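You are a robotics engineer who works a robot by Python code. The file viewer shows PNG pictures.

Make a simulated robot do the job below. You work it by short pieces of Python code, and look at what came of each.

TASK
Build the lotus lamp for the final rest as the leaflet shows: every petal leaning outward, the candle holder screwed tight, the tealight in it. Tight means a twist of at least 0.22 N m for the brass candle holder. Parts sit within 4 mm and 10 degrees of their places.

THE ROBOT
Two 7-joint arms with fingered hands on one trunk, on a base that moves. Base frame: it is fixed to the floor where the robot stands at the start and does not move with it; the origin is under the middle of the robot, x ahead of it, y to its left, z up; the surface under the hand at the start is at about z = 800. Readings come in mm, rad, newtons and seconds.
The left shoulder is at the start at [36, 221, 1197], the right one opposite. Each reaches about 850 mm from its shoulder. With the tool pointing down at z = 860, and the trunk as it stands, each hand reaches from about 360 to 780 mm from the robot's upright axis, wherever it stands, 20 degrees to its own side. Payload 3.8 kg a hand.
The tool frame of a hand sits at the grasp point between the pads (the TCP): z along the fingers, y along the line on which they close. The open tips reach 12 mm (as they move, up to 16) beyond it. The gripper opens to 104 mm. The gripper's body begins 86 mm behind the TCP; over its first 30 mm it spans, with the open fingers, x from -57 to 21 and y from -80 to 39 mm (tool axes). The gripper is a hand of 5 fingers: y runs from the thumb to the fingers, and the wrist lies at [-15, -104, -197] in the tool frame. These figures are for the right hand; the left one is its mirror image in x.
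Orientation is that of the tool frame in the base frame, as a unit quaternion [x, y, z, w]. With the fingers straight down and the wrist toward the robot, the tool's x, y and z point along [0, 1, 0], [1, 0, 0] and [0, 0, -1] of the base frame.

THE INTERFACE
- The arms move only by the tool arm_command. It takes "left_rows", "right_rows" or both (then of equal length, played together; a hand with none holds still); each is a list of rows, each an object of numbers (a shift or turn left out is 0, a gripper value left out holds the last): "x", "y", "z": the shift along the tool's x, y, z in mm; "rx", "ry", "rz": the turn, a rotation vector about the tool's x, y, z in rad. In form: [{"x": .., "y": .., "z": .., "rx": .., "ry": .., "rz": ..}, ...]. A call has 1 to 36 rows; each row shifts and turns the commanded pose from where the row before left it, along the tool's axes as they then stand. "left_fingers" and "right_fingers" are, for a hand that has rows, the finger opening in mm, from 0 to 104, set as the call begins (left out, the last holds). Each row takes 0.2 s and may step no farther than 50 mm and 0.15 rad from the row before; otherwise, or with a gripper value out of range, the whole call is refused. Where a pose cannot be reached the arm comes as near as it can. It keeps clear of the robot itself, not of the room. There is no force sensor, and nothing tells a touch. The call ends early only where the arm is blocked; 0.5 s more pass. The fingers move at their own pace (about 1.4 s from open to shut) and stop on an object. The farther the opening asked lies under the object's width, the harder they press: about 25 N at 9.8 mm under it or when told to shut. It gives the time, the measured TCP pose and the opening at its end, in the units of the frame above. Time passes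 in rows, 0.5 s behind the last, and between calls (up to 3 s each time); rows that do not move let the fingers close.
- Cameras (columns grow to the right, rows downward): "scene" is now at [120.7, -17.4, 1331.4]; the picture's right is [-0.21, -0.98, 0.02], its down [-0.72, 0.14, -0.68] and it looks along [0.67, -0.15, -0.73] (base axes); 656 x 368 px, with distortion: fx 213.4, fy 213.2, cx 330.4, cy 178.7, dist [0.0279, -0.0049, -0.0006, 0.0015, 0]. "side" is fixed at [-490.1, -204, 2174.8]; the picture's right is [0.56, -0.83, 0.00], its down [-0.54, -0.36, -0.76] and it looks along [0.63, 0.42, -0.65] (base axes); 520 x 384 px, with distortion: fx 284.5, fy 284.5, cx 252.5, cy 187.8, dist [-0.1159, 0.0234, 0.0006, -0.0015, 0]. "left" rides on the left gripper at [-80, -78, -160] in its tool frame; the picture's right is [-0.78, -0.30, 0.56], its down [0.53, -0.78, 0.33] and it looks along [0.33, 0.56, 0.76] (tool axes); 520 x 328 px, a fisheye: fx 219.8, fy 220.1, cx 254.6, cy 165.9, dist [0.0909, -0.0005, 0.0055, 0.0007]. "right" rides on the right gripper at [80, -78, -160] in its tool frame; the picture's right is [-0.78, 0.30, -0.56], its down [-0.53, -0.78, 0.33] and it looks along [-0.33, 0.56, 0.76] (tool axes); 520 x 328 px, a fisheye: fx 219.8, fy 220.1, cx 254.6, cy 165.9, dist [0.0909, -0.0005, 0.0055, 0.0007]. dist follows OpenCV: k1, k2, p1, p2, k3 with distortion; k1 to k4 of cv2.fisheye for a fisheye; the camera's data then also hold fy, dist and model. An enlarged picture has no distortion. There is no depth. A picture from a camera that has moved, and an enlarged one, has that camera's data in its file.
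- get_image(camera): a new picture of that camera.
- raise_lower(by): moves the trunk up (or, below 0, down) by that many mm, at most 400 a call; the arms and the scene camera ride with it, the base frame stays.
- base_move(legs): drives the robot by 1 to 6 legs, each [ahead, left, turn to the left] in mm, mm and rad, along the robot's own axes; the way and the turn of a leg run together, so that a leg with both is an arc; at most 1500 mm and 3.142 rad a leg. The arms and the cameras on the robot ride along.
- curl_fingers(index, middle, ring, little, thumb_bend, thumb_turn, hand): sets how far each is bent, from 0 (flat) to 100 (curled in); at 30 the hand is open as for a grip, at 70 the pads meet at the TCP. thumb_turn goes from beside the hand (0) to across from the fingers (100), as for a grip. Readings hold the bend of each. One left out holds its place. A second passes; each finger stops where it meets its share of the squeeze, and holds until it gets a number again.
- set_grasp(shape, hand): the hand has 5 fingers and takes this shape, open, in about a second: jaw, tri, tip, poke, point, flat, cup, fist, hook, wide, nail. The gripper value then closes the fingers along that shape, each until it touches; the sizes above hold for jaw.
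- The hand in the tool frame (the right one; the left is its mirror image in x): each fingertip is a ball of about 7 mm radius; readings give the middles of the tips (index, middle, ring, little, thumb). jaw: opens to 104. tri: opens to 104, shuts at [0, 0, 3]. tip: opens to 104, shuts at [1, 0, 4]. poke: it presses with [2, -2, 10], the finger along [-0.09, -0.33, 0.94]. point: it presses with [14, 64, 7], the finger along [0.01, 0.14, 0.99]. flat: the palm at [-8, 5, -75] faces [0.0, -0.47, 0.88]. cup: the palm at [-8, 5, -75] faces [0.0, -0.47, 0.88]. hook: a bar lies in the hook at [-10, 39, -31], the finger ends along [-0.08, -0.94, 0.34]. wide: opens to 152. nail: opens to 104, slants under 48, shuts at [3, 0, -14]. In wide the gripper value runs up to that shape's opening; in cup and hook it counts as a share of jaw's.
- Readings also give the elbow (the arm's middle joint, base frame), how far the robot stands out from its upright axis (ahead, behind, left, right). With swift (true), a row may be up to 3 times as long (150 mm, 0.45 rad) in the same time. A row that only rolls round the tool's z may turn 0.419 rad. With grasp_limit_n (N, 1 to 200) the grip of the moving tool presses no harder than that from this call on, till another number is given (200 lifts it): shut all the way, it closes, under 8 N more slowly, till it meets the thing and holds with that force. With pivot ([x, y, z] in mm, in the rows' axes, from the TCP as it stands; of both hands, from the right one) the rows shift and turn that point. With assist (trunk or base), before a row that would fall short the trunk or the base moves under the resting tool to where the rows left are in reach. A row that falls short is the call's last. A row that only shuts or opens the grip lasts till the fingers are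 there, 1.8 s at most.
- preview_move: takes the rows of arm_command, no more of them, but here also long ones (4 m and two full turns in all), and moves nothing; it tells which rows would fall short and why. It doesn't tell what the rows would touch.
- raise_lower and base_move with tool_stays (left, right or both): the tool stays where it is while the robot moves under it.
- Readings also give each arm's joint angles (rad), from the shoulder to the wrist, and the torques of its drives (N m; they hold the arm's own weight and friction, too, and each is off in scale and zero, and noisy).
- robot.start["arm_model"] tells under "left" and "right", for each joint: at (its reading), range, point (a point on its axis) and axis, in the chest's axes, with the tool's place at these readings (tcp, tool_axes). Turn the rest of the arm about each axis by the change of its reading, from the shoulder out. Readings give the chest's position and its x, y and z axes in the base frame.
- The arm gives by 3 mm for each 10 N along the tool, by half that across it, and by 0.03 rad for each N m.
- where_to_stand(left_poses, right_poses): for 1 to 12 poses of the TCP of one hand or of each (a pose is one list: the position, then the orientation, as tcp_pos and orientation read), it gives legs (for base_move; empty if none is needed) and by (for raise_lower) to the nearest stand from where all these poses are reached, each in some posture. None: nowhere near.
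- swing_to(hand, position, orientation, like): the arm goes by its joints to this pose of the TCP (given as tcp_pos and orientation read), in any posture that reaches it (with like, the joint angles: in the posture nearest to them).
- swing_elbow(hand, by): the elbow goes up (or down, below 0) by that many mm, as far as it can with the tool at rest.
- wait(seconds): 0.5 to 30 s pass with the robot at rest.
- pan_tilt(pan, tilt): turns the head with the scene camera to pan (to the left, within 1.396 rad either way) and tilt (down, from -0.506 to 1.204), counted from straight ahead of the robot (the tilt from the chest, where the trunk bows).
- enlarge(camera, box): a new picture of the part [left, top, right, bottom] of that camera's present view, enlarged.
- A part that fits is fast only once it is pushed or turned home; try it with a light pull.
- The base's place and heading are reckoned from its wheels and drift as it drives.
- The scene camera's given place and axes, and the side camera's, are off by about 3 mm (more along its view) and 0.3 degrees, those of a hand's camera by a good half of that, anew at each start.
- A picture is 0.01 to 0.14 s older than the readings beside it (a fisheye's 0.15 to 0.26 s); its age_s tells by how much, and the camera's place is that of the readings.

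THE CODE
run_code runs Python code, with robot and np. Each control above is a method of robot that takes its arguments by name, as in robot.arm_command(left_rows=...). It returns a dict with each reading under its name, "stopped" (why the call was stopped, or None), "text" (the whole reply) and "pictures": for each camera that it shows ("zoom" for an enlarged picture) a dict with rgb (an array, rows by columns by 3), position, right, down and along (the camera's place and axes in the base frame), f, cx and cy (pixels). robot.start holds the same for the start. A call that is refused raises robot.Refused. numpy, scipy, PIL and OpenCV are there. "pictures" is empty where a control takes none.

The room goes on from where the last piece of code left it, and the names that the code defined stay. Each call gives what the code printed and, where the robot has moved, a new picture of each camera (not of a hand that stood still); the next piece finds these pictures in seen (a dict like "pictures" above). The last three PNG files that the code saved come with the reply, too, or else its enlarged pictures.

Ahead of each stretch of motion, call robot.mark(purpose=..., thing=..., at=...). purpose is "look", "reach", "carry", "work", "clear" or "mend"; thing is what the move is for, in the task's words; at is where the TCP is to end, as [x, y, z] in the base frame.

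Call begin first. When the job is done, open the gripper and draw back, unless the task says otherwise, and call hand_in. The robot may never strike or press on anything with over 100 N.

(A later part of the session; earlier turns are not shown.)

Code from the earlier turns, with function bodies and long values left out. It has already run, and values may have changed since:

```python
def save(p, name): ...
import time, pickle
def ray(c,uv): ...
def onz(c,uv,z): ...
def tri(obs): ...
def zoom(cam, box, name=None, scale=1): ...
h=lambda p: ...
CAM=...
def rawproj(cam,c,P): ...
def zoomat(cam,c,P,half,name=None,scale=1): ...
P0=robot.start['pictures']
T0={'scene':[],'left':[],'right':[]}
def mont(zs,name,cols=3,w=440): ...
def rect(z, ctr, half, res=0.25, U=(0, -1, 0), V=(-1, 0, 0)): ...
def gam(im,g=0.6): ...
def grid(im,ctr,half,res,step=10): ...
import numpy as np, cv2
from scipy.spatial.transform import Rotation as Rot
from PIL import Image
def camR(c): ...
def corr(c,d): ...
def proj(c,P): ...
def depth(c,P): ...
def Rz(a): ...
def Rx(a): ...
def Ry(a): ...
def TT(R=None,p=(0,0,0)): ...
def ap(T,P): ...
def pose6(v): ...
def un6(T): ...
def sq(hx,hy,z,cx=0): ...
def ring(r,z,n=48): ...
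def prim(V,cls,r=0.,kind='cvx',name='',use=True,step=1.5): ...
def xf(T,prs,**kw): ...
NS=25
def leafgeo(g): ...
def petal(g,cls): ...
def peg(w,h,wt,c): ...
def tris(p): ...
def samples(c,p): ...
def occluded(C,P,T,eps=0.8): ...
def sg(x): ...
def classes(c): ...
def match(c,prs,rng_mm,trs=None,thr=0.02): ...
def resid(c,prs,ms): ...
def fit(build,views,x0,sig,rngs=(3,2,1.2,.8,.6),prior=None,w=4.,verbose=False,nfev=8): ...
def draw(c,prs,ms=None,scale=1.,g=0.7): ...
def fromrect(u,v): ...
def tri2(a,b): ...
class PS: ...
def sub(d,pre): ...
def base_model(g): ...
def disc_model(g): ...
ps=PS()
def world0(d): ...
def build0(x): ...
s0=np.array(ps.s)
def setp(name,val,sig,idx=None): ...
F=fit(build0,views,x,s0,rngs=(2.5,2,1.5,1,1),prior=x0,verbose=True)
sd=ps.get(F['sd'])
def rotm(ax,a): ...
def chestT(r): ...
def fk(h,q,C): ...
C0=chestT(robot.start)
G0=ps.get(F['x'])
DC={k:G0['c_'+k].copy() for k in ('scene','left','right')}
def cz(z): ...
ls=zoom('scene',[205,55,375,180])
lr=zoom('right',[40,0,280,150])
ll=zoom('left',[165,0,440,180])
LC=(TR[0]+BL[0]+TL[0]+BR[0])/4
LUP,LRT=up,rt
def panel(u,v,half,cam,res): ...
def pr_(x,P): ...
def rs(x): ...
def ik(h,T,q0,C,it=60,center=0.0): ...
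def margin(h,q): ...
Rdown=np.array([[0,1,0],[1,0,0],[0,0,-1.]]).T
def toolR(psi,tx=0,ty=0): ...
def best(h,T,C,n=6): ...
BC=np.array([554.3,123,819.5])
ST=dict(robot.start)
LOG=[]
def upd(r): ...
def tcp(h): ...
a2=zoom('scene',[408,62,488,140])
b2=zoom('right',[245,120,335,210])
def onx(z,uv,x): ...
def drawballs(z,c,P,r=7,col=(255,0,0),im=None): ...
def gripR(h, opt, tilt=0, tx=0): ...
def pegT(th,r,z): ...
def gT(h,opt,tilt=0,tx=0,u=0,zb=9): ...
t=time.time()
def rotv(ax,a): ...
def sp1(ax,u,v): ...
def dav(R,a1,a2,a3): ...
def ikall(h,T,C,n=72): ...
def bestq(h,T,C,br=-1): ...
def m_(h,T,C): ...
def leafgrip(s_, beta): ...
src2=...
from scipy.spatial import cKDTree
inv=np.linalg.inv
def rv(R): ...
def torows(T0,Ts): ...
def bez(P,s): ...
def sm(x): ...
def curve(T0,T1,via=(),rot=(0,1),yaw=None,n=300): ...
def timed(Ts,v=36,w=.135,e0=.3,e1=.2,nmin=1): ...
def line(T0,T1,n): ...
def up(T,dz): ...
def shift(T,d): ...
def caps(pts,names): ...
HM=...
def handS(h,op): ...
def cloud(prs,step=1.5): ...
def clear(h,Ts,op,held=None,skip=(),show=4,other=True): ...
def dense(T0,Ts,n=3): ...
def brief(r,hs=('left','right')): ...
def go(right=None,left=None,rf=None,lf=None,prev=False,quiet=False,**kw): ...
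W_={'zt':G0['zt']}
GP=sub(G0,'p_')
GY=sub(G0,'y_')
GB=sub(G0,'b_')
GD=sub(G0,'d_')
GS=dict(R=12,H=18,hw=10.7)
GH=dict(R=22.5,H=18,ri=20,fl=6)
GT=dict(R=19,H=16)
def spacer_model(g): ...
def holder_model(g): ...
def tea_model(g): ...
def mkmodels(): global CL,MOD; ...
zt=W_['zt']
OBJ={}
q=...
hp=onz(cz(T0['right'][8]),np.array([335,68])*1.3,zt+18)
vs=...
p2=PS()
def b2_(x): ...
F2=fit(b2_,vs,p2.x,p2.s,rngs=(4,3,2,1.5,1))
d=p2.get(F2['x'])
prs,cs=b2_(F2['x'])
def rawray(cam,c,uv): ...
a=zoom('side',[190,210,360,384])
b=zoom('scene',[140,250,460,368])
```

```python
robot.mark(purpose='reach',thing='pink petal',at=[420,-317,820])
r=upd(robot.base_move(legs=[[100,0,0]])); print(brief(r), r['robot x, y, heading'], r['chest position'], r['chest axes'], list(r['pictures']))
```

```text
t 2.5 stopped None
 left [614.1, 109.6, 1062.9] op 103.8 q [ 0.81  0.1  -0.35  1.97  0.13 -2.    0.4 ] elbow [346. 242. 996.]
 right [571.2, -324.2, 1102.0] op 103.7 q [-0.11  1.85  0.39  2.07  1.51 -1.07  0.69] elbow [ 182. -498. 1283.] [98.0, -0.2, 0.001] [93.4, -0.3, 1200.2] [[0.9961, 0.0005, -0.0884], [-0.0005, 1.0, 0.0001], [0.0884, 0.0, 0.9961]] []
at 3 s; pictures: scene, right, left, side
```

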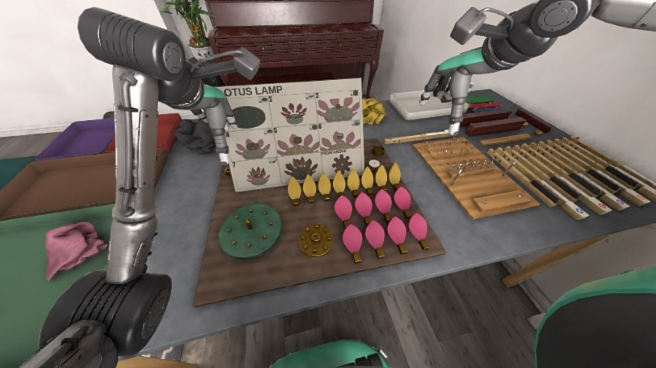

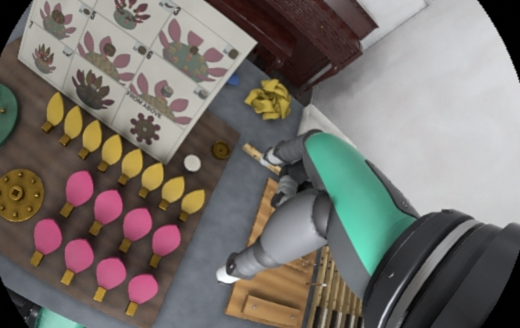

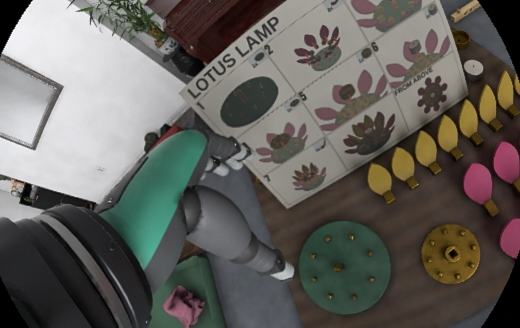

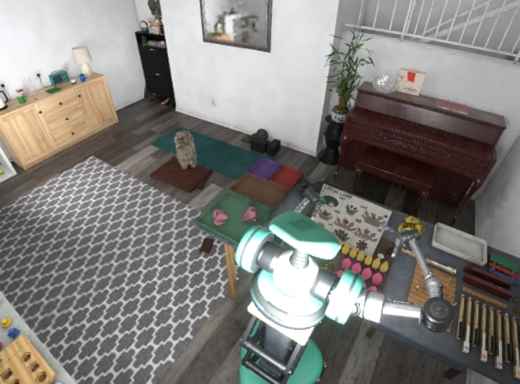

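```python
def campose(cam):
    return robot.get_image(camera=cam)['pictures'][cam]
def wprims(names=None,use=None):
    prs=[]
    for n,o in OBJ.items():
        if names is None or n in names: prs+=[dict(p,use=p['use'] and (use is None or n in use),obj=n) for p in xf(o['T'],MOD[o['m']])]
    return prs
def wcorr(c,v,about):
    # move the camera in the world: shift v[:3], turn v[3:] (deg) about a point
    R=Rot.from_rotvec(np.radians(v[3:6])).as_matrix(); o=dict(c); o['R']=R@camR(c); o['position']=about+R@(c['position']-about)+v[:3]; o['along']=o['R'][:,2]; return o
CP={c:campose(c) for c in ('scene','left','right')}
T1={'scene':[zoomat('scene',CP['scene'],P,34) for P in ([554,123,820],[492,-44,810],[450,-230,820],[550,-230,820],[640,-80,830],[640,-260,830])],
    'left':[zoomat('left',CP['left'],P,46) for P in ([554,123,820],[492,-44,810],[640,-50,830],[640,-170,830])],
    'right':[zoomat('right',CP['right'],P,42) for P in ([450,-165,820],[450,-287,820],[550,-165,820],[550,-287,820],[640,-120,830],[640,-260,830],[770,-315,815])]}
prs=wprims()
for cam,vs in T1.items():
    ab=CP[cam]['position']
    Fc=fit(lambda x:([prs]*len(vs),[wcorr(cz(v),x,ab) for v in vs]),vs,np.zeros(6),[3,3,3,.4,.4,.4],rngs=(5,3,2,1,1)); print(cam,Fc['x'],Fc['sd'],Fc['n'],Fc['mad'])
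for h_ in ('left','right'):
    for r_,cp in ((robot.start,P0[h_]),(ST,CP[h_])):
        T=TT(Rot.from_quat(r_[h_+'_orientation']).as_matrix(),r_[h_+'_tcp_pos']); Tf=fk(h_,r_[h_+'_joint angles'],chestT(r_))[0]
        print(h_,r_[h_+'_orientation'],ap(inv(T),cp['position']),(T[:3,:3].T@camR(cp)).ravel().round(4),'fk',Tf[:3,3]-T[:3,3], r_[h_+'_joint angles'])
```

```text
scene [ 2.274  0.044  0.481  0.003  0.079 -0.028] [0.133 0.13  0.101 0.011 0.014 0.006] 4467 0.146305363444043
left [ 6.643  0.162 -2.282  0.027  0.248  0.045] [0.203 0.143 0.068 0.02  0.028 0.007] 1789 0.1717627627192212
right [ 7.917  0.879 -1.776 -0.033  0.263 -0.114] [0.169 0.177 0.072 0.022 0.022 0.005] 3293 0.1793901679186204
left [0.707, 0.707, 0.0, 0.0] [ -80.2  -76.9 -160.6] [-0.776  0.535  0.335 -0.296 -0.777  0.555  0.557  0.331  0.762] fk [0.377 0.595 0.164] [0.813, 0.103, -0.346, 1.969, 0.134, -2.004, 0.396]
left [0.707, 0.707, 0.001, 0.001] [ -79.3    -77.048 -159.819] [-0.776  0.535  0.335 -0.297 -0.777  0.554  0.557  0.331  0.762] fk [ 0.114  0.753 -0.941] [0.813, 0.103, -0.346, 1.969, 0.134, -2.004, 0.396]
right [0.707, 0.707, 0.001, 0.0] [  80.923  -76.077 -157.793] [-0.775 -0.536 -0.336  0.297 -0.777  0.554 -0.558  0.33   0.762] fk [ 1.094  1.559 -1.831] [-0.112, 1.852, 0.394, 2.073, 1.508, -1.068, 0.688]
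right [0.707, 0.707, 0.001, 0.001] [  79.2    -77.05  -159.019] [-0.775 -0.536 -0.334  0.298 -0.776  0.555 -0.557  0.331  0.762] fk [-0.288 -0.315  0.049] [-0.113, 1.854, 0.394, 2.073, 1.508, -1.068, 0.688]
at 3 s; pictures: 100_zoom.png, 101_zoom.png, 102_zoom.png
```

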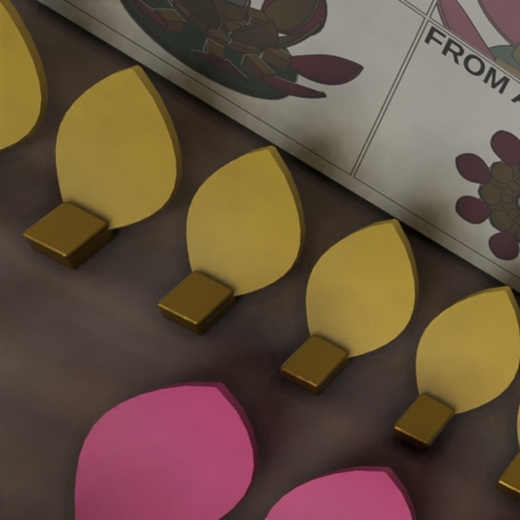

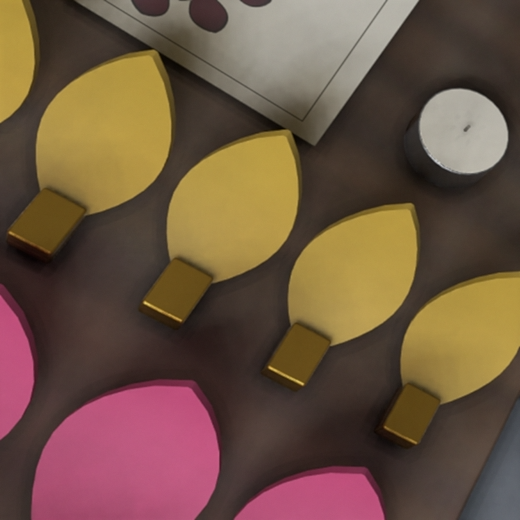

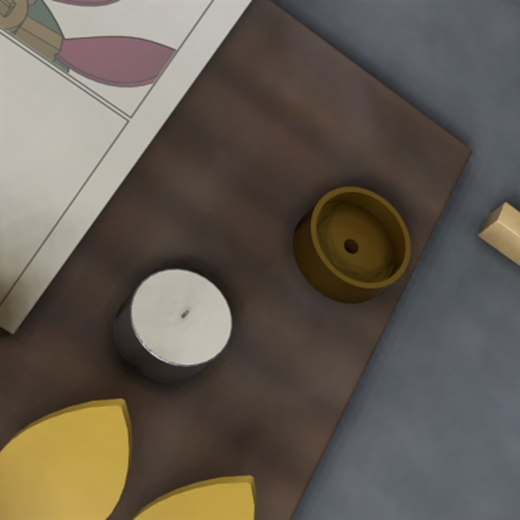

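```python
for c in ('scene','left','right'):
    print(c,P0[c]['position'],CP[c]['position'],CP[c]['position']-P0[c]['position'],np.degrees(rv(camR(CP[c])@camR(P0[c]).T)), T1[c][0]['position'], seen[c]['position'], T1[c][0]['right'].round(5).tolist())
for r_ in LOG: print(r_['clock'],r_['left_tcp_pos'],r_['right_tcp_pos'],r_['chest position'],r_['robot x, y, heading'],r_['head pan, tilt'])
ims=[]
for cam,i in (('scene',0),('left',0),('right',1)): ims.append(draw(cz(T1[cam][i]),prs))
mont(ims,'a.png',3,440)
```

```text
scene [ 120.7  -17.4 1331.4] [ 217.7  -17.3 1331.8] [97.   0.1  0.4] [-0.006 -0.141  0.033] [ 217.7  -17.3 1331.8] [ 217.7  -17.3 1331.8] [-0.205, -0.9786, 0.0182]
left [ 440.3   30.4 1221.1] [ 536.6   30.3 1222.5] [96.3 -0.1  1.4] [-0.002 -0.122 -0.016] [ 536.6   30.3 1222.5] [ 536.6   30.3 1222.5] [-0.2954, -0.7758, -0.5576]
right [ 396.8 -244.5 1260.7] [ 493.7 -245.  1260.8] [96.9 -0.5  0.1] [ 0.005 -0.092  0.096] [ 493.7 -245.  1260.8] [ 493.7 -245.  1260.8] [0.2969, -0.7752, 0.5576]
0.9 [517.2, 110.6, 1060.6] [473.0, -325.3, 1103.0] [-3.0, 0.8, 1200.0] [3.3, -0.6, 0.0] [-0.208, 0.731]
2.5 [614.1, 109.6, 1062.9] [571.2, -324.2, 1102.0] [93.4, -0.3, 1200.2] [98.0, -0.2, 0.001] [-0.208, 0.73]
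at 3 s; pictures: a.png
```

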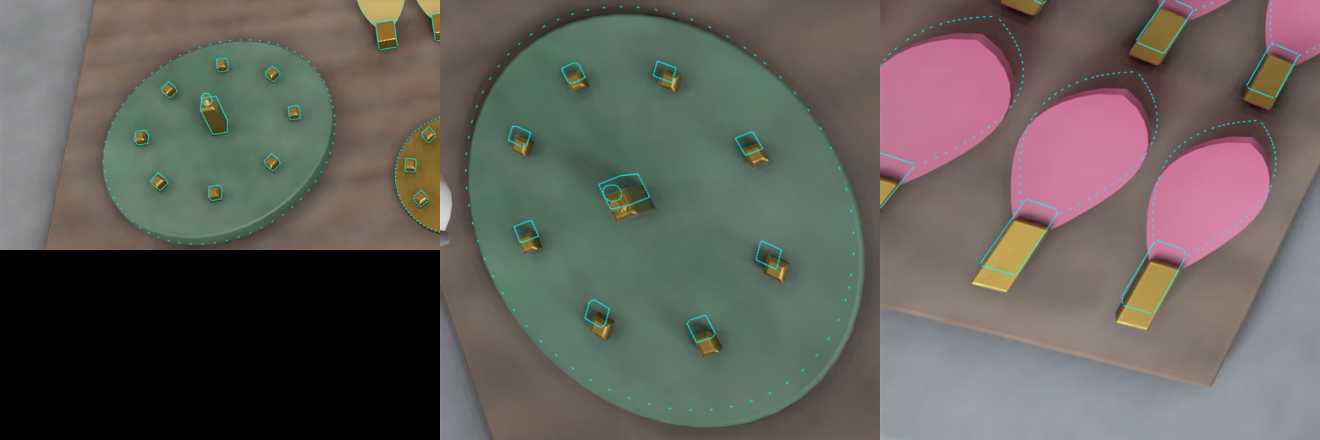

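```python
r=upd(robot.wait(seconds=1.5)); print(brief(r), r['robot x, y, heading'], r['chest position'], r['chest axes'])
CP={c:campose(c) for c in ('scene','left','right')}
T1={'scene':[zoomat('scene',CP['scene'],P,34) for P in ([554,123,820],[492,-44,810],[450,-230,820],[550,-230,820],[640,-80,830],[640,-260,830])],
    'left':[zoomat('left',CP['left'],P,46) for P in ([554,123,820],[492,-44,810],[640,-50,830],[640,-170,830])],
    'right':[zoomat('right',CP['right'],P,42) for P in ([450,-165,820],[450,-287,820],[550,-165,820],[550,-287,820],[640,-120,830],[640,-260,830],[770,-315,815])]}
for cam,vs in T1.items():
    ab=CP[cam]['position']; print(cam,CP[cam]['position']-P0[cam]['position'],np.degrees(rv(camR(CP[cam])@camR(P0[cam]).T)),vs[0]['age_s'])
    Fc=fit(lambda x:([prs]*len(vs),[wcorr(cz(v),x,ab) for v in vs]),vs,np.zeros(6),[3,3,3,.4,.4,.4],rngs=(5,3,2,1,1)); print('   ',Fc['x'],Fc['n'],Fc['mad'])
def blank(): Image.new('RGB',(8,8)).save('z.png')
blank()
```

```text
t 4.0 stopped None
 left [617.0, 110.7, 1060.7] op 103.8 q [ 0.81  0.1  -0.35  1.97  0.13 -2.    0.4 ] elbow [346. 242. 996.]
 right [572.7, -324.7, 1100.9] op 103.7 q [-0.11  1.85  0.39  2.07  1.51 -1.07  0.69] elbow [ 182. -498. 1283.] [98.1, -0.2, 0.001] [96.5, 0.2, 1201.8] [[0.9959, 0.0006, -0.0906], [-0.0006, 1.0, 0.0001], [0.0906, 0.0, 0.9959]]
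scene [99.6  0.1  0. ] [-0.001  0.002  0.037] 0.031
    [ 2.401  0.192  0.419 -0.01   0.079 -0.037] 4465 0.1461398332608539
left [99.4 -0.3  0.4] [-0.017 -0.089 -0.041] 0.196
    [ 1.473  0.561 -0.482  0.013  0.072  0.058] 1790 0.1740896118060427
right [99.6 -0.8  0.1] [-0.044 -0.046  0.119] 0.245
    [ 1.352  1.433 -0.443 -0.015 -0.004 -0.14 ] 3277 0.18384266415004588
at 4 s; pictures: scene, side, z.png
```

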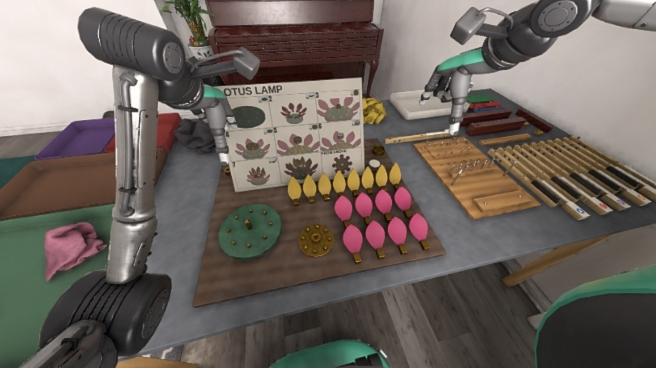

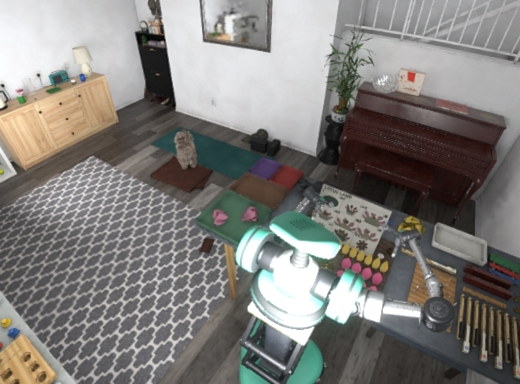

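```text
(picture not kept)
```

```python
for o in OBJ.values(): o['T']=shift(o['T'],[-1.3,-.3,0])
src2=src2.replace("rows=torows(tcp(h),Ts)","rows=torows(CMD[h],Ts)").replace("    extra=[l for l","    for h,Ts in (('right',right),('left',left)):\n        if Ts is not None: CMD[h]=Ts[-1].copy()\n    extra=[l for l")
open('mov.py','w').write(src2); exec(src2)
CMD={'left':TT(Rz(.035)@Rdown,[617.2,111.0,1060.9]),'right':TT(Rz(.035)@Rdown,[573.5,-323.8,1101.3])}
ZB=8.5
def graspT(h,name,tilt=0,u=-2,opt='A',zb=ZB): return OBJ[name]['T']@gT(h,opt,tilt,0,u,zb)
Tg=graspT('right','P3'); Th=up(Tg,24)
pr=timed(curve(CMD['right'],Th,[CMD['right'][:3,3]+[-80,0,-30],Th[:3,3]+[0,0,110]],rot=(0,.85)))
Tl=TT(toolR(-90),[590,335,905])
pl=timed(curve(CMD['left'],Tl,[[590,250,1050]]))
print(len(pr),len(pl),Tg[:3,3]); print(clear('right',dense(CMD['right'],pr),30),clear('left',dense(CMD['left'],pl),104),clear('right',[Tg],30))
go(right=pr,left=pl,prev=True)
print('tray',[(CP['scene']['position']+rawray('scene',CP['scene'],uv)*(830-CP['scene']['position'][2])/rawray('scene',CP['scene'],uv)[2]).round() for uv in ((150,200),(160,170),(175,130),(135,290))])
```

```text
16 15 [ 417.222 -317.301  819.861]
[(16.4, 'P3', 'thumb', 'row47'), (25.2, 'table', 'thumb', 'row47'), (30.2, 'P2', 'index', 'row47'), (70.6, 'P1', 'ring', 'row47')] [(86.3, 'table', 'thumb', 'row44'), (102.1, 'base', 'index', 'row44'), (220.5, 'other arm', 'camera', 'row0')] [(1.2, 'table', 'thumb', 'row0'), (7.6, 'P3', 'thumb', 'row0'), (16.4, 'P2', 'ring', 'row0'), (52.8, 'P7', 'little', 'row0')]
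preview 16 rows: every row is in reach
tray [array([692., 400., 830.]), array([818., 411., 830.]), array([1048.,  425.,  830.]), array([441., 347., 830.])]
at 4 s; pictures: scene, side
```

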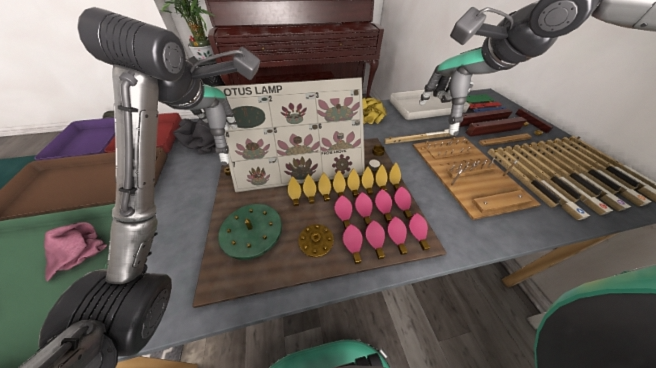

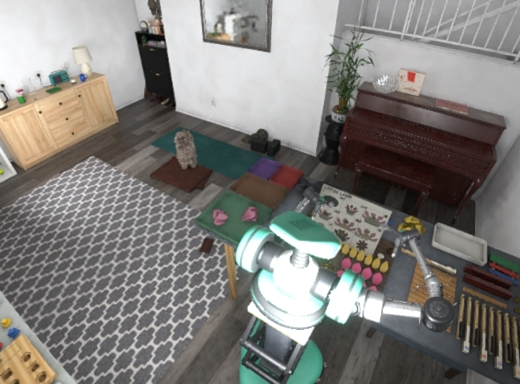

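```python
robot.mark(purpose='reach',thing='pink petal',at=Tg[:3,3].round().tolist())
r=go(right=pr,left=pl,rf=30); print(r['right_fingertips'],r['right_bend'],list(r['pictures']), r['chest position'])
def snap(cam,P,half):
    return zoomat(cam,campose(cam),P,half)
a=snap('right',Tg[:3,3],44); b=snap('scene',Th[:3,3]+[0,0,15],26)
Image.fromarray(draw(cz(a),wprims(['P3']),scale=1.5)).save('a.png'); Image.fromarray(gam(b['rgb'],.7)).resize((1312,746),Image.LANCZOS).save('b.png')
```

```text
t 7.9 stopped None
 left [588.7, 333.2, 906.4] op 103.8 q [ 0.69  0.75 -0.22  1.33  1.44 -1.8  -1.41] elbow [ 283.  417. 1034.]
 right [416.7, -317.8, 842.7] op 29.2 q [-0.26  0.92  0.26  1.99  1.58 -1.53 -1.36] elbow [ 104. -459. 1024.] ["left joints allow a turn about the tool's z of: [1.745, -2.793]", "right joints allow a turn about the tool's z of: [1.745, -2.443]"]
  right off by [-0.52 -0.5  -1.16] [-0.11  0.12 -0.06]
  left off by [-1.3 -1.8  1.4] [-0.23 -0.   -0.23]
[[0.1, 22.1, 3.6], [-9.2, -4.6, -47.0], [-24.6, -6.7, -55.4], [-36.3, -7.5, -62.2], [0.2, -22.6, 2.7]] [58.0, 93.0, 95.0, 96.0, 59.0, 100.0] [] [96.4, 0.3, 1201.6]
at 8 s; pictures: scene, right, left, side, a.png, b.png
```

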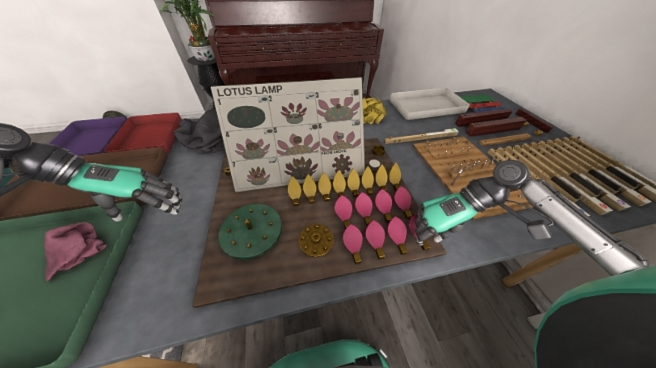

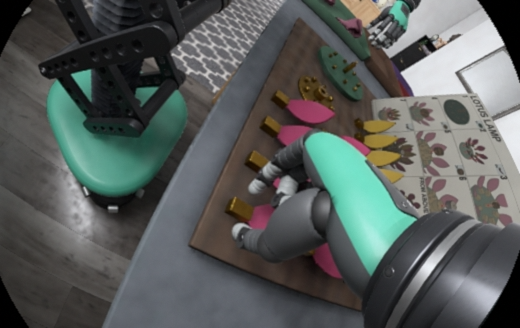

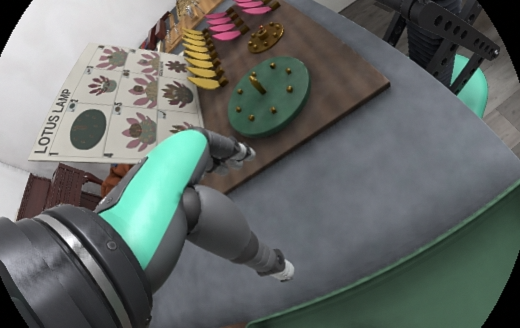

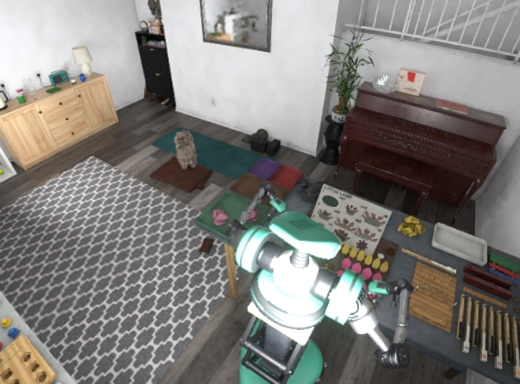

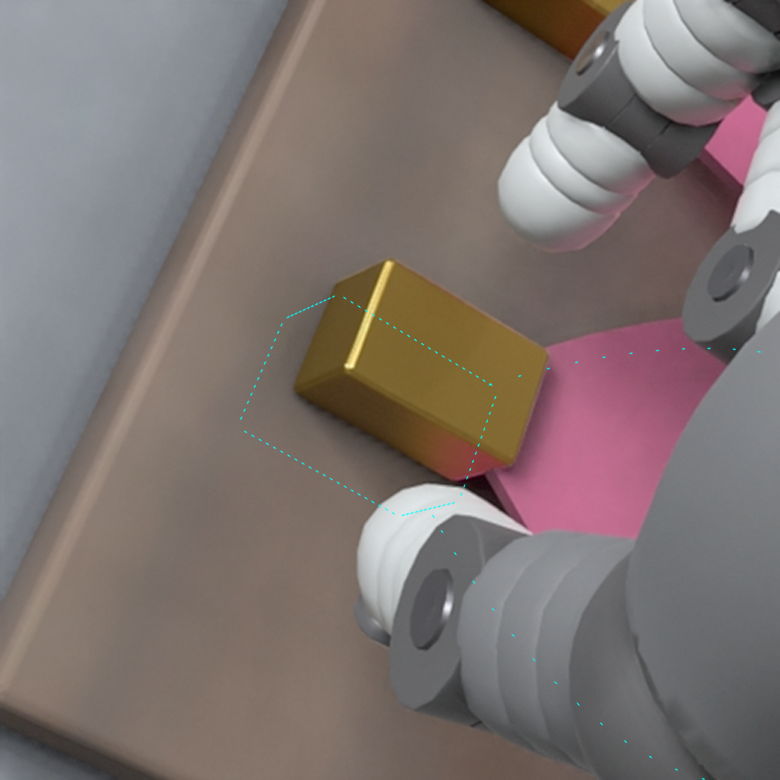

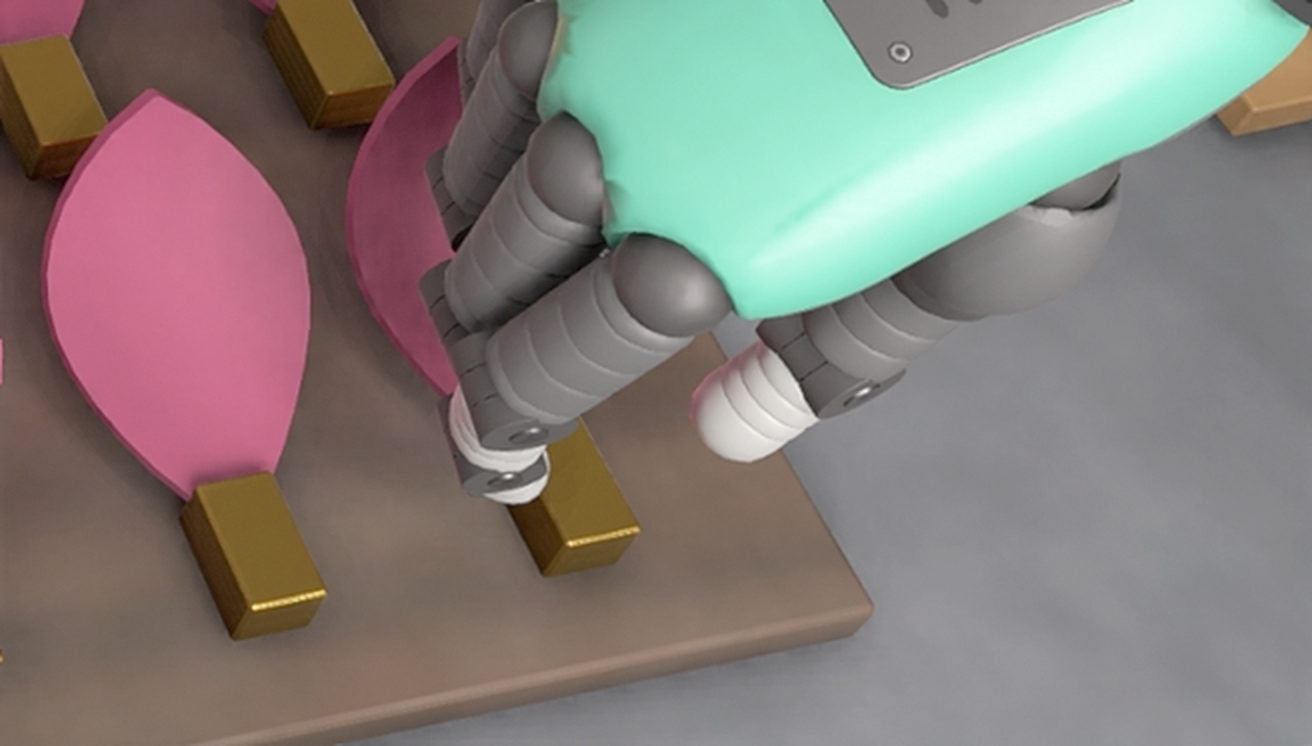

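```python
a0=a
r=upd(robot.wait(seconds=0.6)); print(brief(r))
CP={c:campose(c) for c in ('scene','left','right')}
a=snap('right',Tg[:3,3],44); print(a0['position'],a['position'])
T2={'scene':[zoomat('scene',CP['scene'],P,34) for P in ([554,123,820],[450,-230,820])],
    'left':[zoomat('left',CP['left'],P,42) for P in ([554,123,820],[492,-44,810],[640,-50,830])],
    'right':[a]+[zoomat('right',CP['right'],P,42) for P in ([440,-230,820],[440,-135,820],[492,-44,810],[554,123,820])]}
prs=wprims()
for cam,vs in T2.items():
    ab=CP[cam]['position']
    Fc=fit(lambda x:([prs]*len(vs),[wcorr(cz(v),x,ab) for v in vs]),vs,np.zeros(6),[5,5,5,.8,.8,.8],rngs=(9,7,5,3,2,1,1)); print(cam,Fc['x'],Fc['sd'],Fc['n'],Fc['mad'])
    if cam=='right': xr=Fc['x']
mont([draw(cz(v),prs) for v in (a,T2['right'][2],T2['right'][4],T2['left'][0])]+[draw(wcorr(cz(a),xr,CP['right']['position']),prs),draw(cz(T2['scene'][1]),prs)],'a.png',3,440)
```

```text
t 8.5 stopped None
 left [588.7, 333.1, 906.4] op 103.8 q [ 0.69  0.75 -0.22  1.33  1.44 -1.8  -1.41] elbow [ 283.  417. 1034.]
 right [416.7, -317.8, 842.8] op 29.2 q [-0.26  0.92  0.26  1.99  1.58 -1.53 -1.35] elbow [ 104. -459. 1024.]
[ 336.4 -394.6 1003.3] [ 336.3 -394.6 1003.4]
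scene [-0.309  0.191 -0.533 -0.048 -0.08  -0.033] [0.397 0.272 0.252 0.023 0.044 0.013] 1092 0.1345429744786984
left [ 0.042  7.783 -2.239  0.116 -0.177 -0.047] [0.09  0.084 0.126 0.009 0.014 0.006] 2044 0.14293946214443537
right [-2.784 -4.872 -4.405 -0.082 -0.099 -0.034] [0.107 0.073 0.127 0.015 0.026 0.006] 1980 0.13188563405076675
at 8 s; pictures: scene, side, a.png
```

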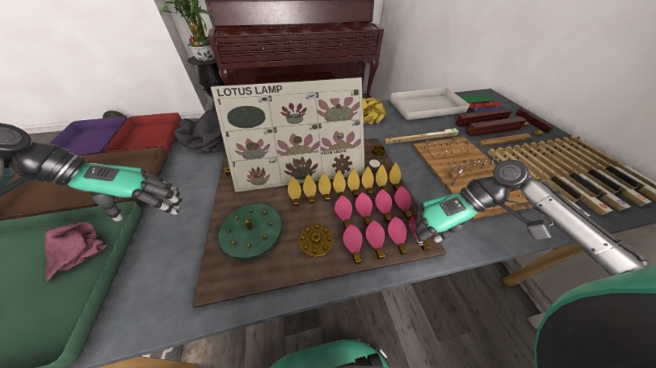

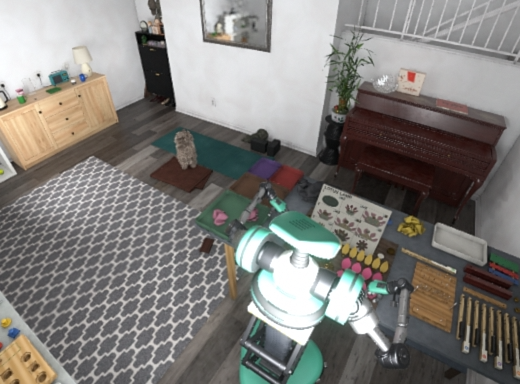

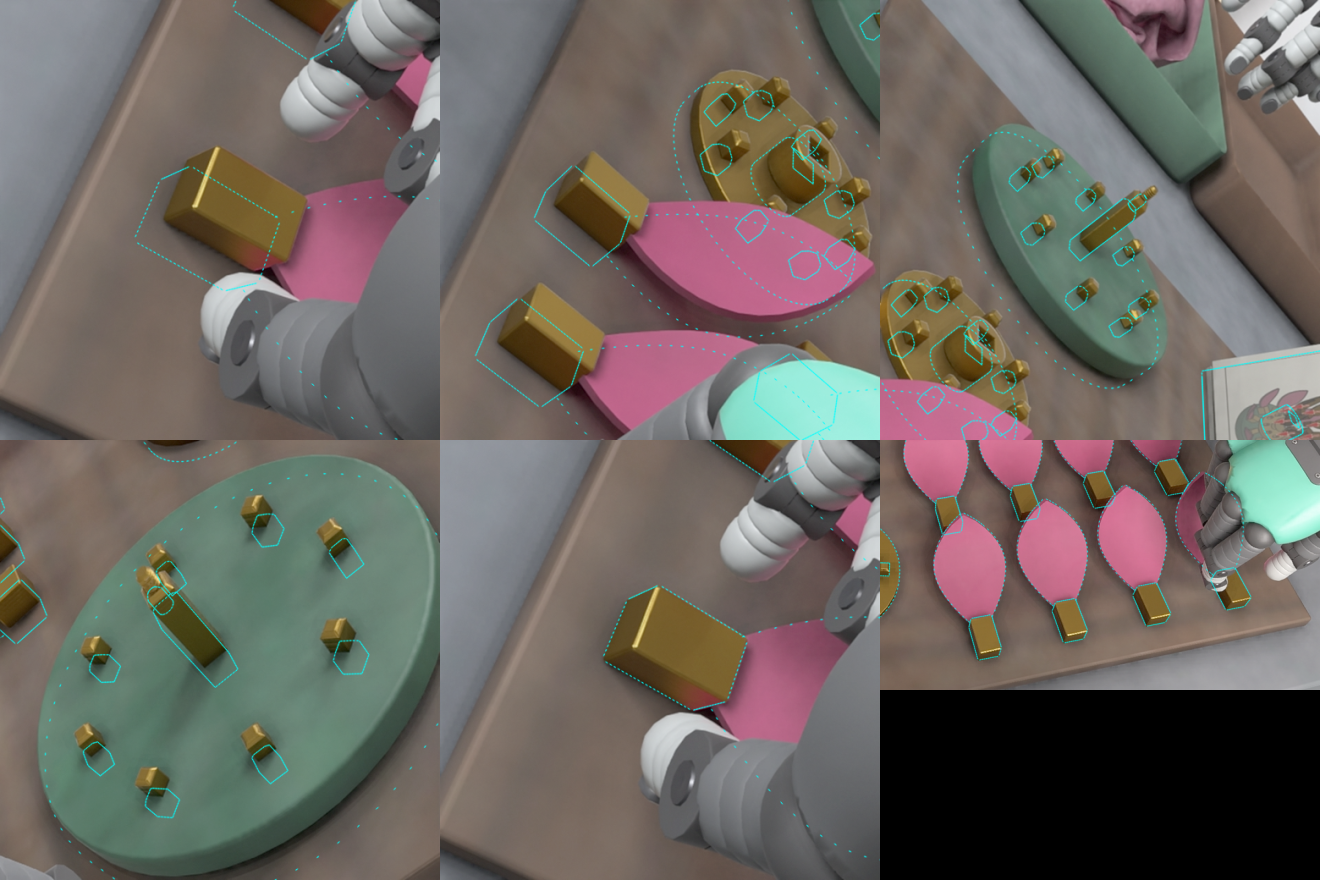

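```python
def makeBA(epochs,Ginit):
    q=PS()
    for cam,s in (('scene',1.),('left',.6),('right',.6)): q.add('c_'+cam,np.zeros(6),np.array([3,3,5,.3,.3,.3])*s)
    for k,v in Ginit.items():
        if k.startswith('c_') or k.startswith('e_') or k=='drift': continue
        a,n,sc=ps.ix[k]; s=s0[a:a+n]
        s=np.where(s<.3,s,np.maximum(s,2)) if k[1]=='_' else (np.array([8,8,2]) if n==3 else 8)
        q.add(k,float(v) if sc else v,s[0] if sc and np.ndim(s) else s)
    q.add('drift',[0,0,0],[2,2,.15]); vs=[]
    for e,E in enumerate(epochs):
        for cam,zs in E.items():
            q.add('e_%d%s'%(e,cam),np.zeros(6),[.4,.4,.4,.05,.05,.05])
            for z in zs:
                if z['f']>600: z['ep']=e; camR(z); vs.append(z)
    def cam_(v,d):
        c=corr(corr(v,d['c_'+v['cam']]),d['e_%d%s'%(v['ep'],v['cam'])])
        if v['ep']==0: c=wcorr(c,np.r_[d['drift'][:2],0,0,0,d['drift'][2]],np.zeros(3))
        return c
    def build(x):
        d=q.get(x); prs=world0(d); return [prs]*len(vs),[cam_(v,d) for v in vs]
    return q,vs,build
q,vs,bld=makeBA([T0,T1,T2],G0)
xp=np.array(q.x); xs=xp.copy()
def put(x,name,val): a,n,_=q.ix[name]; x[a:a+n]=val
for cam in ('scene','left','right'): put(xs,'c_'+cam,DC[cam])
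put(xs,'drift',[-1.3,-.3,0])
for k in ['B','D']+['P%d'%i for i in range(8)]+['Y%d'%i for i in range(8)]: put(xs,k,G0[k]+[-1.3,-.3,0])
for cam,v in (('left',[0.042,7.783,-2.239,0.116,-0.177,-0.047]),('right',xr)):
    R_=camR(CP[cam]); put(xs,'e_2'+cam,np.r_[R_.T@np.array(v[:3]),R_.T@np.array(v[3:])])
t=time.time(); F=fit(bld,vs,xs,q.s,rngs=(2,1.5,1,1),prior=xp,verbose=True); print(time.time()-t)
G1=q.get(F['x']); sd=q.get(F['sd'])
for k in G1: print(k,np.round(G1[k],2),end='; ')
print(); print(sd['c_left'],sd['c_right'],sd['zt'])
```

```text
Traceback (most recent call last):
  File "code32", line 22, in <module>
    q,vs,bld=makeBA([T0,T1,T2],G0)
             ~~~~~~^^^^^^^^^^^^^^^
  File "code32", line 7, in makeBA
    s=np.where(s<.3,s,np.maximum(s,2)) if k[1]=='_' else (np.array([8,8,2]) if n==3 else 8)
                                          ~^^^
IndexError: string index out of range
at 8 s; pictures: none, as the robot has not moved
```

```python
def makeBA(epochs,Ginit):
    q=PS()
    for cam,s in (('scene',1.),('left',.6),('right',.6)): q.add('c_'+cam,np.zeros(6),np.array([3,3,5,.3,.3,.3])*s)
    for k,v in Ginit.items():
        if k.startswith('c_') or k.startswith('e_') or k=='drift': continue
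        a,n,sc=ps.ix[k]; s=s0[a:a+n]
        s=np.where(s<=.5,s,np.maximum(s,2)) if k[1:2]=='_' else (np.array([8,8,2]) if n==3 else np.array([8]))
        q.add(k,float(v) if sc else v,s)
    q.add('drift',[0,0,0],[2,2,.15]); vs=[]
    for e,E in enumerate(epochs):
        for cam,zs in E.items():
            q.add('e_%d%s'%(e,cam),np.zeros(6),[.4,.4,.4,.05,.05,.05])
            for z in zs:
                if z['f']>600: z['ep']=e; camR(z); vs.append(z)
    def cam_(v,d):
        c=corr(corr(v,d['c_'+v['cam']]),d['e_%d%s'%(v['ep'],v['cam'])])
        if v['ep']==0: c=wcorr(c,np.r_[d['drift'][:2],0,0,0,d['drift'][2]],np.zeros(3))
        return c
    def build(x):
        d=q.get(x); prs=world0(d); return [prs]*len(vs),[cam_(v,d) for v in vs]
    return q,vs,build
q,vs,bld=makeBA([T0,T1,T2],G0)
xp=np.array(q.x); xs=xp.copy()
def put(x,name,val): a,n,_=q.ix[name]; x[a:a+n]=val
for cam in ('scene','left','right'): put(xs,'c_'+cam,DC[cam])
put(xs,'drift',[-1.3,-.3,0])
for k in ['B','D']+['P%d'%i for i in range(8)]+['Y%d'%i for i in range(8)]: put(xs,k,G0[k]+[-1.3,-.3,0])
for cam,v in (('left',[0.042,7.783,-2.239,0.116,-0.177,-0.047]),('right',xr)):
    R_=camR(CP[cam]); put(xs,'e_2'+cam,np.r_[R_.T@np.array(v[:3]),R_.T@np.array(v[3:])])
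t=time.time(); F=fit(bld,vs,xs,q.s,rngs=(2,1.5,1,1),prior=xp,verbose=True); print(time.time()-t)
G1=q.get(F['x']); sd=q.get(F['sd'])
for k in G1: print(k,np.round(G1[k],2),end='; ')
print(); print(sd['c_left'],sd['c_right'],sd['zt'])
```

```text
2 22971 mad 0.158
1.5 22675 mad 0.145
1 22303 mad 0.126
1 22307 mad 0.126
28.08084011077881
c_scene [-1.12 -0.15 -0.18  0.29  0.16  0.18]; c_left [ 0.21  0.54 -1.1  -0.05 -0.01  0.07]; c_right [-1.13 -0.83  0.1   0.16 -0.12 -0.11]; zt 810.27; b_R 79.68; b_H 15.8; b_pw 6.76; b_ph 8.69; b_pt 4.55; b_pc 1.84; b_pr 53.05; b_sw 9.74; b_sh 34.55; b_st 7.05; b_sc 2.07; b_tr 2.81; b_th 41.69; b_tc 1.55; b_tt 2.04; B [551.05 119.96  -0.37]; d_R 45.92; d_H 4.56; d_pw 6.72; d_ph 9.46; d_pt 4.6; d_pc 2.7; d_pr 35.04; d_hr 11.89; d_hh 18.9; d_hw 10.6; D [489.73 -45.     8.56]; p_fl 23.68; p_fw 14.76; p_fh 13.72; p_u0 11.1; p_z0 8.94; p_L 72.32; p_a0 18.8; p_a1 30.35; p_t 3.05; p_w [ 7.37 16.23 22.34 24.97 22.42 15.09  0.72]; y_fl 18.84; y_fw 14.86; y_fh 13.8; y_u0 8.86; y_z0 8.62; y_L 74.56; y_a0 41.8; y_a1 38.24; y_t 2.75; y_w [ 7.54 15.73 19.3  18.68 14.82  8.99  0.78]; P0 [ 420.07 -134.67   -0.49]; Y0 [618.65  -5.91  -0.24]; P1 [ 419.69 -194.64   -0.56]; Y1 [618.35 -51.9   -0.38]; P2 [ 419.3  -254.71   -0.5 ]; Y2 [618.07 -97.97  -0.35]; P3 [ 418.89 -314.7    -0.45]; Y3 [ 617.76 -143.89   -0.6 ]; P4 [ 515.13 -135.35   -0.4 ]; Y4 [ 617.47 -189.89   -0.69]; P5 [ 514.67 -195.2    -0.65]; Y5 [ 617.17 -236.07   -0.43]; P6 [ 514.31 -255.4    -0.41]; Y6 [ 616.88 -282.14   -0.32]; P7 [ 513.95 -315.53   -0.15]; Y7 [ 616.62 -328.18   -0.15]; drift [-0.17 -0.93  0.04]; e_0scene [-0.3   0.24 -0.22  0.01 -0.01  0.01]; e_0left [-0.18 -0.24 -0.25  0.04  0.03 -0.02]; e_0right [ 0.48 -0.05 -0.07  0.05 -0.04 -0.  ]; e_1scene [ 0.18 -0.22  0.14 -0.01  0.   -0.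  ]; e_1left [ 0.27  0.23  0.2  -0.02  0.02 -0.05]; e_1right [-0.44 -0.11 -0.07  0.03  0.02  0.07]; e_2scene [ 0.1  -0.02  0.08  0.01  0.01 -0.  ]; e_2left [-0.08  0.04  0.03 -0.02 -0.05  0.08]; e_2right [-0.1   0.12  0.14 -0.07  0.02 -0.07]; 
[0.86  0.596 1.157 0.041 0.037 0.043] [0.851 0.589 1.155 0.042 0.036 0.043] 1.4698370104533414
at 8 s; pictures: none, as the robot has not moved
```

```python
def adopt(G):
    global GP,GY,GB,GD,zt
    for k in ('scene','left','right'): DC[k]=G['c_'+k].copy()
    zt=W_['zt']=G['zt']; GP=sub(G,'p_'); GY=sub(G,'y_'); GB=sub(G,'b_'); GD=sub(G,'d_')
    GP.update(fl=23.9,fw=14.9,fh=13.9); GY.update(fl=18.9,fw=14.9,fh=13.9); mkmodels()
    for i in range(8):
        for nm,m in (('P','pink'),('Y','yellow')): v=G[nm+str(i)]; OBJ[nm+str(i)]=dict(m=m,T=pose6([v[0],v[1],zt,v[2]]))
    OBJ['base']['T']=pose6([*G['B'][:2],zt+GB['H'],G['B'][2]]); OBJ['disc']['T']=pose6([*G['D'][:2],zt,G['D'][2]])
adopt(G1); BC=OBJ['base']['T'][:3,3].copy()
TR=tri([(cz(ls),(513,30)),(cz(lr),(504,237))]); BL=tri([(cz(ls),(170,340)),(cz(lr),(77,199)),(cz(ll),(172,419))]); print(TR,BL)
rt=Rz(-.4)@np.array([0,-1.,0]); dg=TR[0]-BL[0]; wl=dg@rt; upv=dg-rt*wl; print(wl,np.linalg.norm(upv),np.degrees(np.arctan2(upv[0],upv[2]))); upv/=np.linalg.norm(upv)
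OBJ['leaflet']['T']=TT(np.array([rt,upv,np.cross(rt,upv)]).T,(TR[0]+BL[0])/2)
vs=[zoomat('scene',CP['scene'],[770,-315,815],18),T1['right'][6],T0['left'][8],zoomat('scene',CP['scene'],[793,200,818],12),T0['right'][8]]
p2=PS(); p2.add('H',[800,-336],3); p2.add('T',[725,-291],3); p2.add('S',[791,201.5,18],[3,3,8])
for k,g in (('h_',GH),('t_',GT),('s_',GS)):
    for a_,b_ in g.items(): p2.add(k+a_,float(b_),1.5)
def b2_(x):
    d=p2.get(x); prs=xf(pose6([*d['H'],zt]),holder_model(sub(d,'h_')))+xf(pose6([*d['T'],zt]),tea_model(sub(d,'t_')))+xf(pose6([*d['S'][:2],zt,d['S'][2]]),spacer_model(sub(d,'s_')))
    prs+=xf(OBJ['leaflet']['T'],MOD['leaflet'])+xf(OBJ['Y6']['T'],MOD['yellow'],use=False)
    return [prs]*len(vs),[cz(v) for v in vs]
F2=fit(b2_,vs,p2.x,p2.s,rngs=(4,3,2,1.5,1)); d=p2.get(F2['x']); print({k:np.round(v,2) for k,v in d.items()},F2['mad']); prs,cs=b2_(F2['x'])
GH=sub(d,'h_'); GT=sub(d,'t_'); GS=sub(d,'s_'); mkmodels()
OBJ['spacer']['T']=pose6([*d['S'][:2],zt,d['S'][2]]); OBJ['holder']['T']=pose6([*d['H'],zt,0]); OBJ['tea']['T']=pose6([*d['T'],zt,0])
# finger caps and tips in the tool frame
Ti=inv(CMD['right']); a=snap('right',Tg[:3,3],44); b=snap('scene',Th[:3,3]+[0,0,15],26)
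for nm,pa,pb in (('iDIP',(592,55),(505,479)),('tIP',(432,610),(862,396)),('ttip',(428,551),(743,413))):
    P,e=tri([(cz(a),(np.array(pa)+.5)/1.5-.5),(cz(b),h(pb))]); print(nm,P,ap(Ti,P).round(1),np.round(e,1))
mont([draw(cs[i],prs[i],F2['M'][i]) for i in (1,3)],'a.png',2,520)
```

```text
(array([ 839.88 , -248.117, 1074.969]), [1.399069884750903, 1.3990698847508478]) (array([697.696, 173.39 , 816.457]), [1.2380415461315535, 1.9304169017761577, 0.7180957161339118])
420.5040922784224 296.4614970921527 29.308423227749145
{'H': array([ 800.19, -335.57]), 'T': array([ 724.8 , -290.38]), 'S': array([791.14, 202.06,  18.54]), 'h_R': np.float64(22.49), 'h_H': np.float64(16.64), 'h_ri': np.float64(20.14), 'h_fl': np.float64(6.0), 't_R': np.float64(18.65), 't_H': np.float64(18.82), 's_R': np.float64(11.87), 's_H': np.float64(15.42), 's_hw': np.float64(10.52)} 0.24521154036783724
iDIP [ 410.017 -286.995  850.924] [ 7.6 30.2 -7.1] [0.1 0.1]
tIP [ 409.032 -350.622  858.053] [  7.8 -33.4 -14.2] [0.2 0.2]
ttip [ 416.536 -340.274  840.271] [  0.4 -23.    3.6] [0.6 0.6]
at 8 s; pictures: a.png
```

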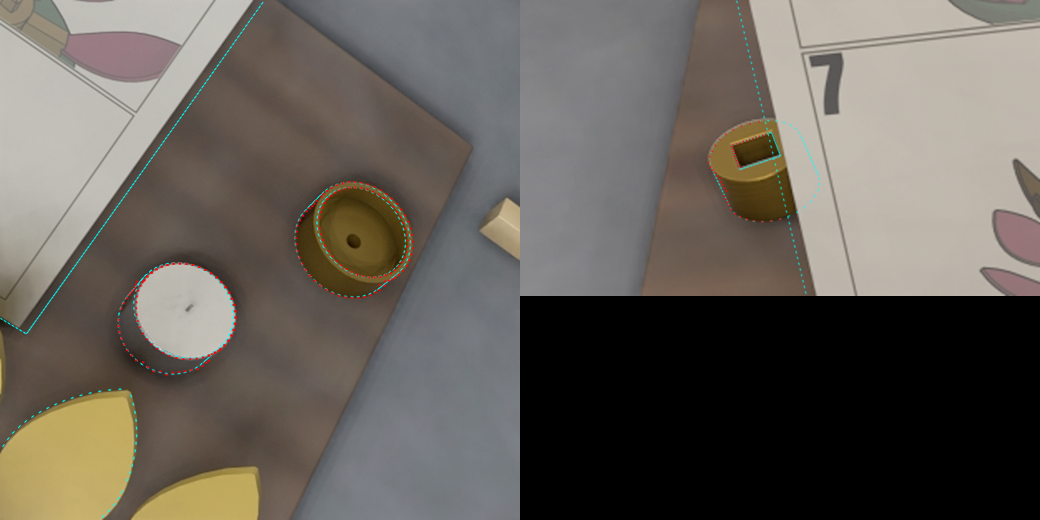

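```python
Ti0=inv(TT(Rdown,[473.8,-323.6,1101.2]))
for nm,pa,pb in (('iPIP',(455,250),(265,243)),('iDIP',(415,335),(172,292)),('mDIP',(599,357),(228,569)),('rPIP',(641,266),(497,488)),('itip',(417,384),(160,345))):
    P,e=tri([(cz(a2),h(pa)),(cz(b2),np.array(pb)/1.5)]); print(nm,ap(Ti0,P).round(1),np.round(e,1),end='; ')
HM['open']=dict(i=[(6,34,-76,10),(4,46,-34,9),(2,54,-10,7.5),(.5,58,3,6.8)],t=[(8,-26,-93,15),(4,-33,-71,16),(2,-41,-50,11.5),(0,-50.5,-16,9.5),(0,-59,2.7,7.3)],w=103)
HM['shut']=dict(i=[(6,34,-76,10),(3,37,-31,9),(1,30.2,-7.5,7.5),(.1,22.1,3.6,6.8)],t=[(8,-26,-93,15),(5,-30,-71,16),(2,-34,-50,11.5),(0,-33.4,-14.2,9.5),(.2,-22.6,2.7,7.3)],w=29.2)
def gT(h,opt,tilt=0,tx=0,u=0,zb=9):
    R=gripR(h,opt,tilt,tx); return TT(R,np.array([u,0,zb])-R[:,2]*3.2)
def camT(c): return TT(camR(c),c['position'])
# given camera mounts in the tool frame
MG={}
Rm=np.array([[-0.7755,-0.5355,-0.335],[0.2972,-0.7768,0.5545],[-0.5573,0.3305,0.762]]); U,_,Vt=np.linalg.svd(Rm); Rm=U@Vt
MG['right']=TT(Rm,[79.6,-77.2,-159.9]); Rl=np.diag([-1,1,1])@Rm@np.diag([-1,1,1]); MG['left']=TT(Rl,[-79.8,-77.2,-160.1])
def mount(h): return MG[h]@TT(Rot.from_rotvec(np.radians(DC[h][3:])).as_matrix(),DC[h][:3])
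def dT(A,B): return np.r_[A[:3,3]-B[:3,3],np.degrees(rv(A[:3,:3]@B[:3,:3].T))].round(2)
for h_ in ('left','right'): print('\n',h_,'tcp by camera - cmd',dT(camT(CP[h_])@inv(MG[h_]),CMD[h_]),'fk - cmd',dT(fk(h_,ST[h_+'_joint angles'],chestT(ST))[0],CMD[h_]))
Tt=camT(corr(cz(CP['right']|{'cam':'right'}),G1['e_2right']))@inv(mount('right')); print('true-cmd',dT(Tt,CMD['right']))
Tg=graspT('right','P3',zb=9); print(Tg[:3,3],clear('right',[Tg],30),clear('right',[Tg],15))
Tc=CMD['right']@inv(Tt)@Tg
pr=timed(curve(CMD['right'],Tc,[Tc[:3,3]+[0,0,12]]),v=14,e0=.5,e1=.3); print(len(pr))
go(right=pr)
r=go(right=[CMD['right']],rf=0); print(r['right_fingertips'],r['right_bend'])
a=snap('right',Tg[:3,3],36); b=snap('scene',Tg[:3,3],20)
mont([draw(cz(a),wprims(['P3'])),draw(cz(b),wprims(['P3']))],'a.png',2,656)
```

```text
iPIP [ 13.8  42.2 -35.6] [0.3 0.3]; iDIP [ 10.5  50.2 -12. ] [0.2 0.2]; mDIP [ -2.1  11.3 -25.7] [4.2 4.2]; rPIP [-26.4  36.2 -32. ] [2.9 2.9]; itip [ 2.2 55.   3. ] [0.4 0.4]; 
 left tcp by camera - cmd [-2.25 -1.69  0.25 -0.43  0.17 -0.13] fk - cmd [-0.94 -1.72  1.99 -0.23 -0.05 -0.27]

 right tcp by camera - cmd [-0.32 -0.94 -0.26  0.15  0.07 -0.15] fk - cmd [ 0.38 -0.07  1.25 -0.09  0.01 -0.21]
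true-cmd [-0.09 -1.15 -0.45  0.08 -0.01 -0.13]
[ 416.895 -314.681  822.466] [(1.8, 'table', 'index', 'row0'), (8.2, 'P3', 'thumb', 'row0'), (13.0, 'P2', 'ring', 'row0'), (49.1, 'P7', 'little', 'row0')] [(0.9, 'P3', 'thumb', 'row0'), (1.7, 'table', 'index', 'row0'), (13.0, 'P2', 'ring', 'row0'), (49.1, 'P7', 'little', 'row0')]
4
t 9.5 stopped None
 right [417.6, -313.3, 823.8] op 29.4 q [-0.26  0.91  0.2   1.96  1.55 -1.5  -1.39] elbow [ 104. -456. 1020.] ["right joints allow a turn about the tool's z of: [2.443, -2.269]"]
  right off by [0.62 0.26 0.89] [-0.04 -0.12  0.08]
t 10.2 stopped None
 right [417.4, -313.0, 824.5] op 16.4 q [-0.26  0.91  0.2   1.96  1.56 -1.5  -1.39] elbow [ 104. -456. 1020.] ["right joints allow a turn about the tool's z of: [2.443, -2.269]"]
  right off by [0.42 0.56 1.59] [ 0.08 -0.12  0.08]
[[0.1, 18.4, 4.0], [-9.2, -4.6, -47.0], [-24.6, -6.7, -55.4], [-36.3, -7.5, -62.2], [0.3, -15.9, 3.1]] [61.0, 93.0, 95.0, 96.0, 65.0, 100.0]
at 10 s; pictures: scene, right, side, a.png
```

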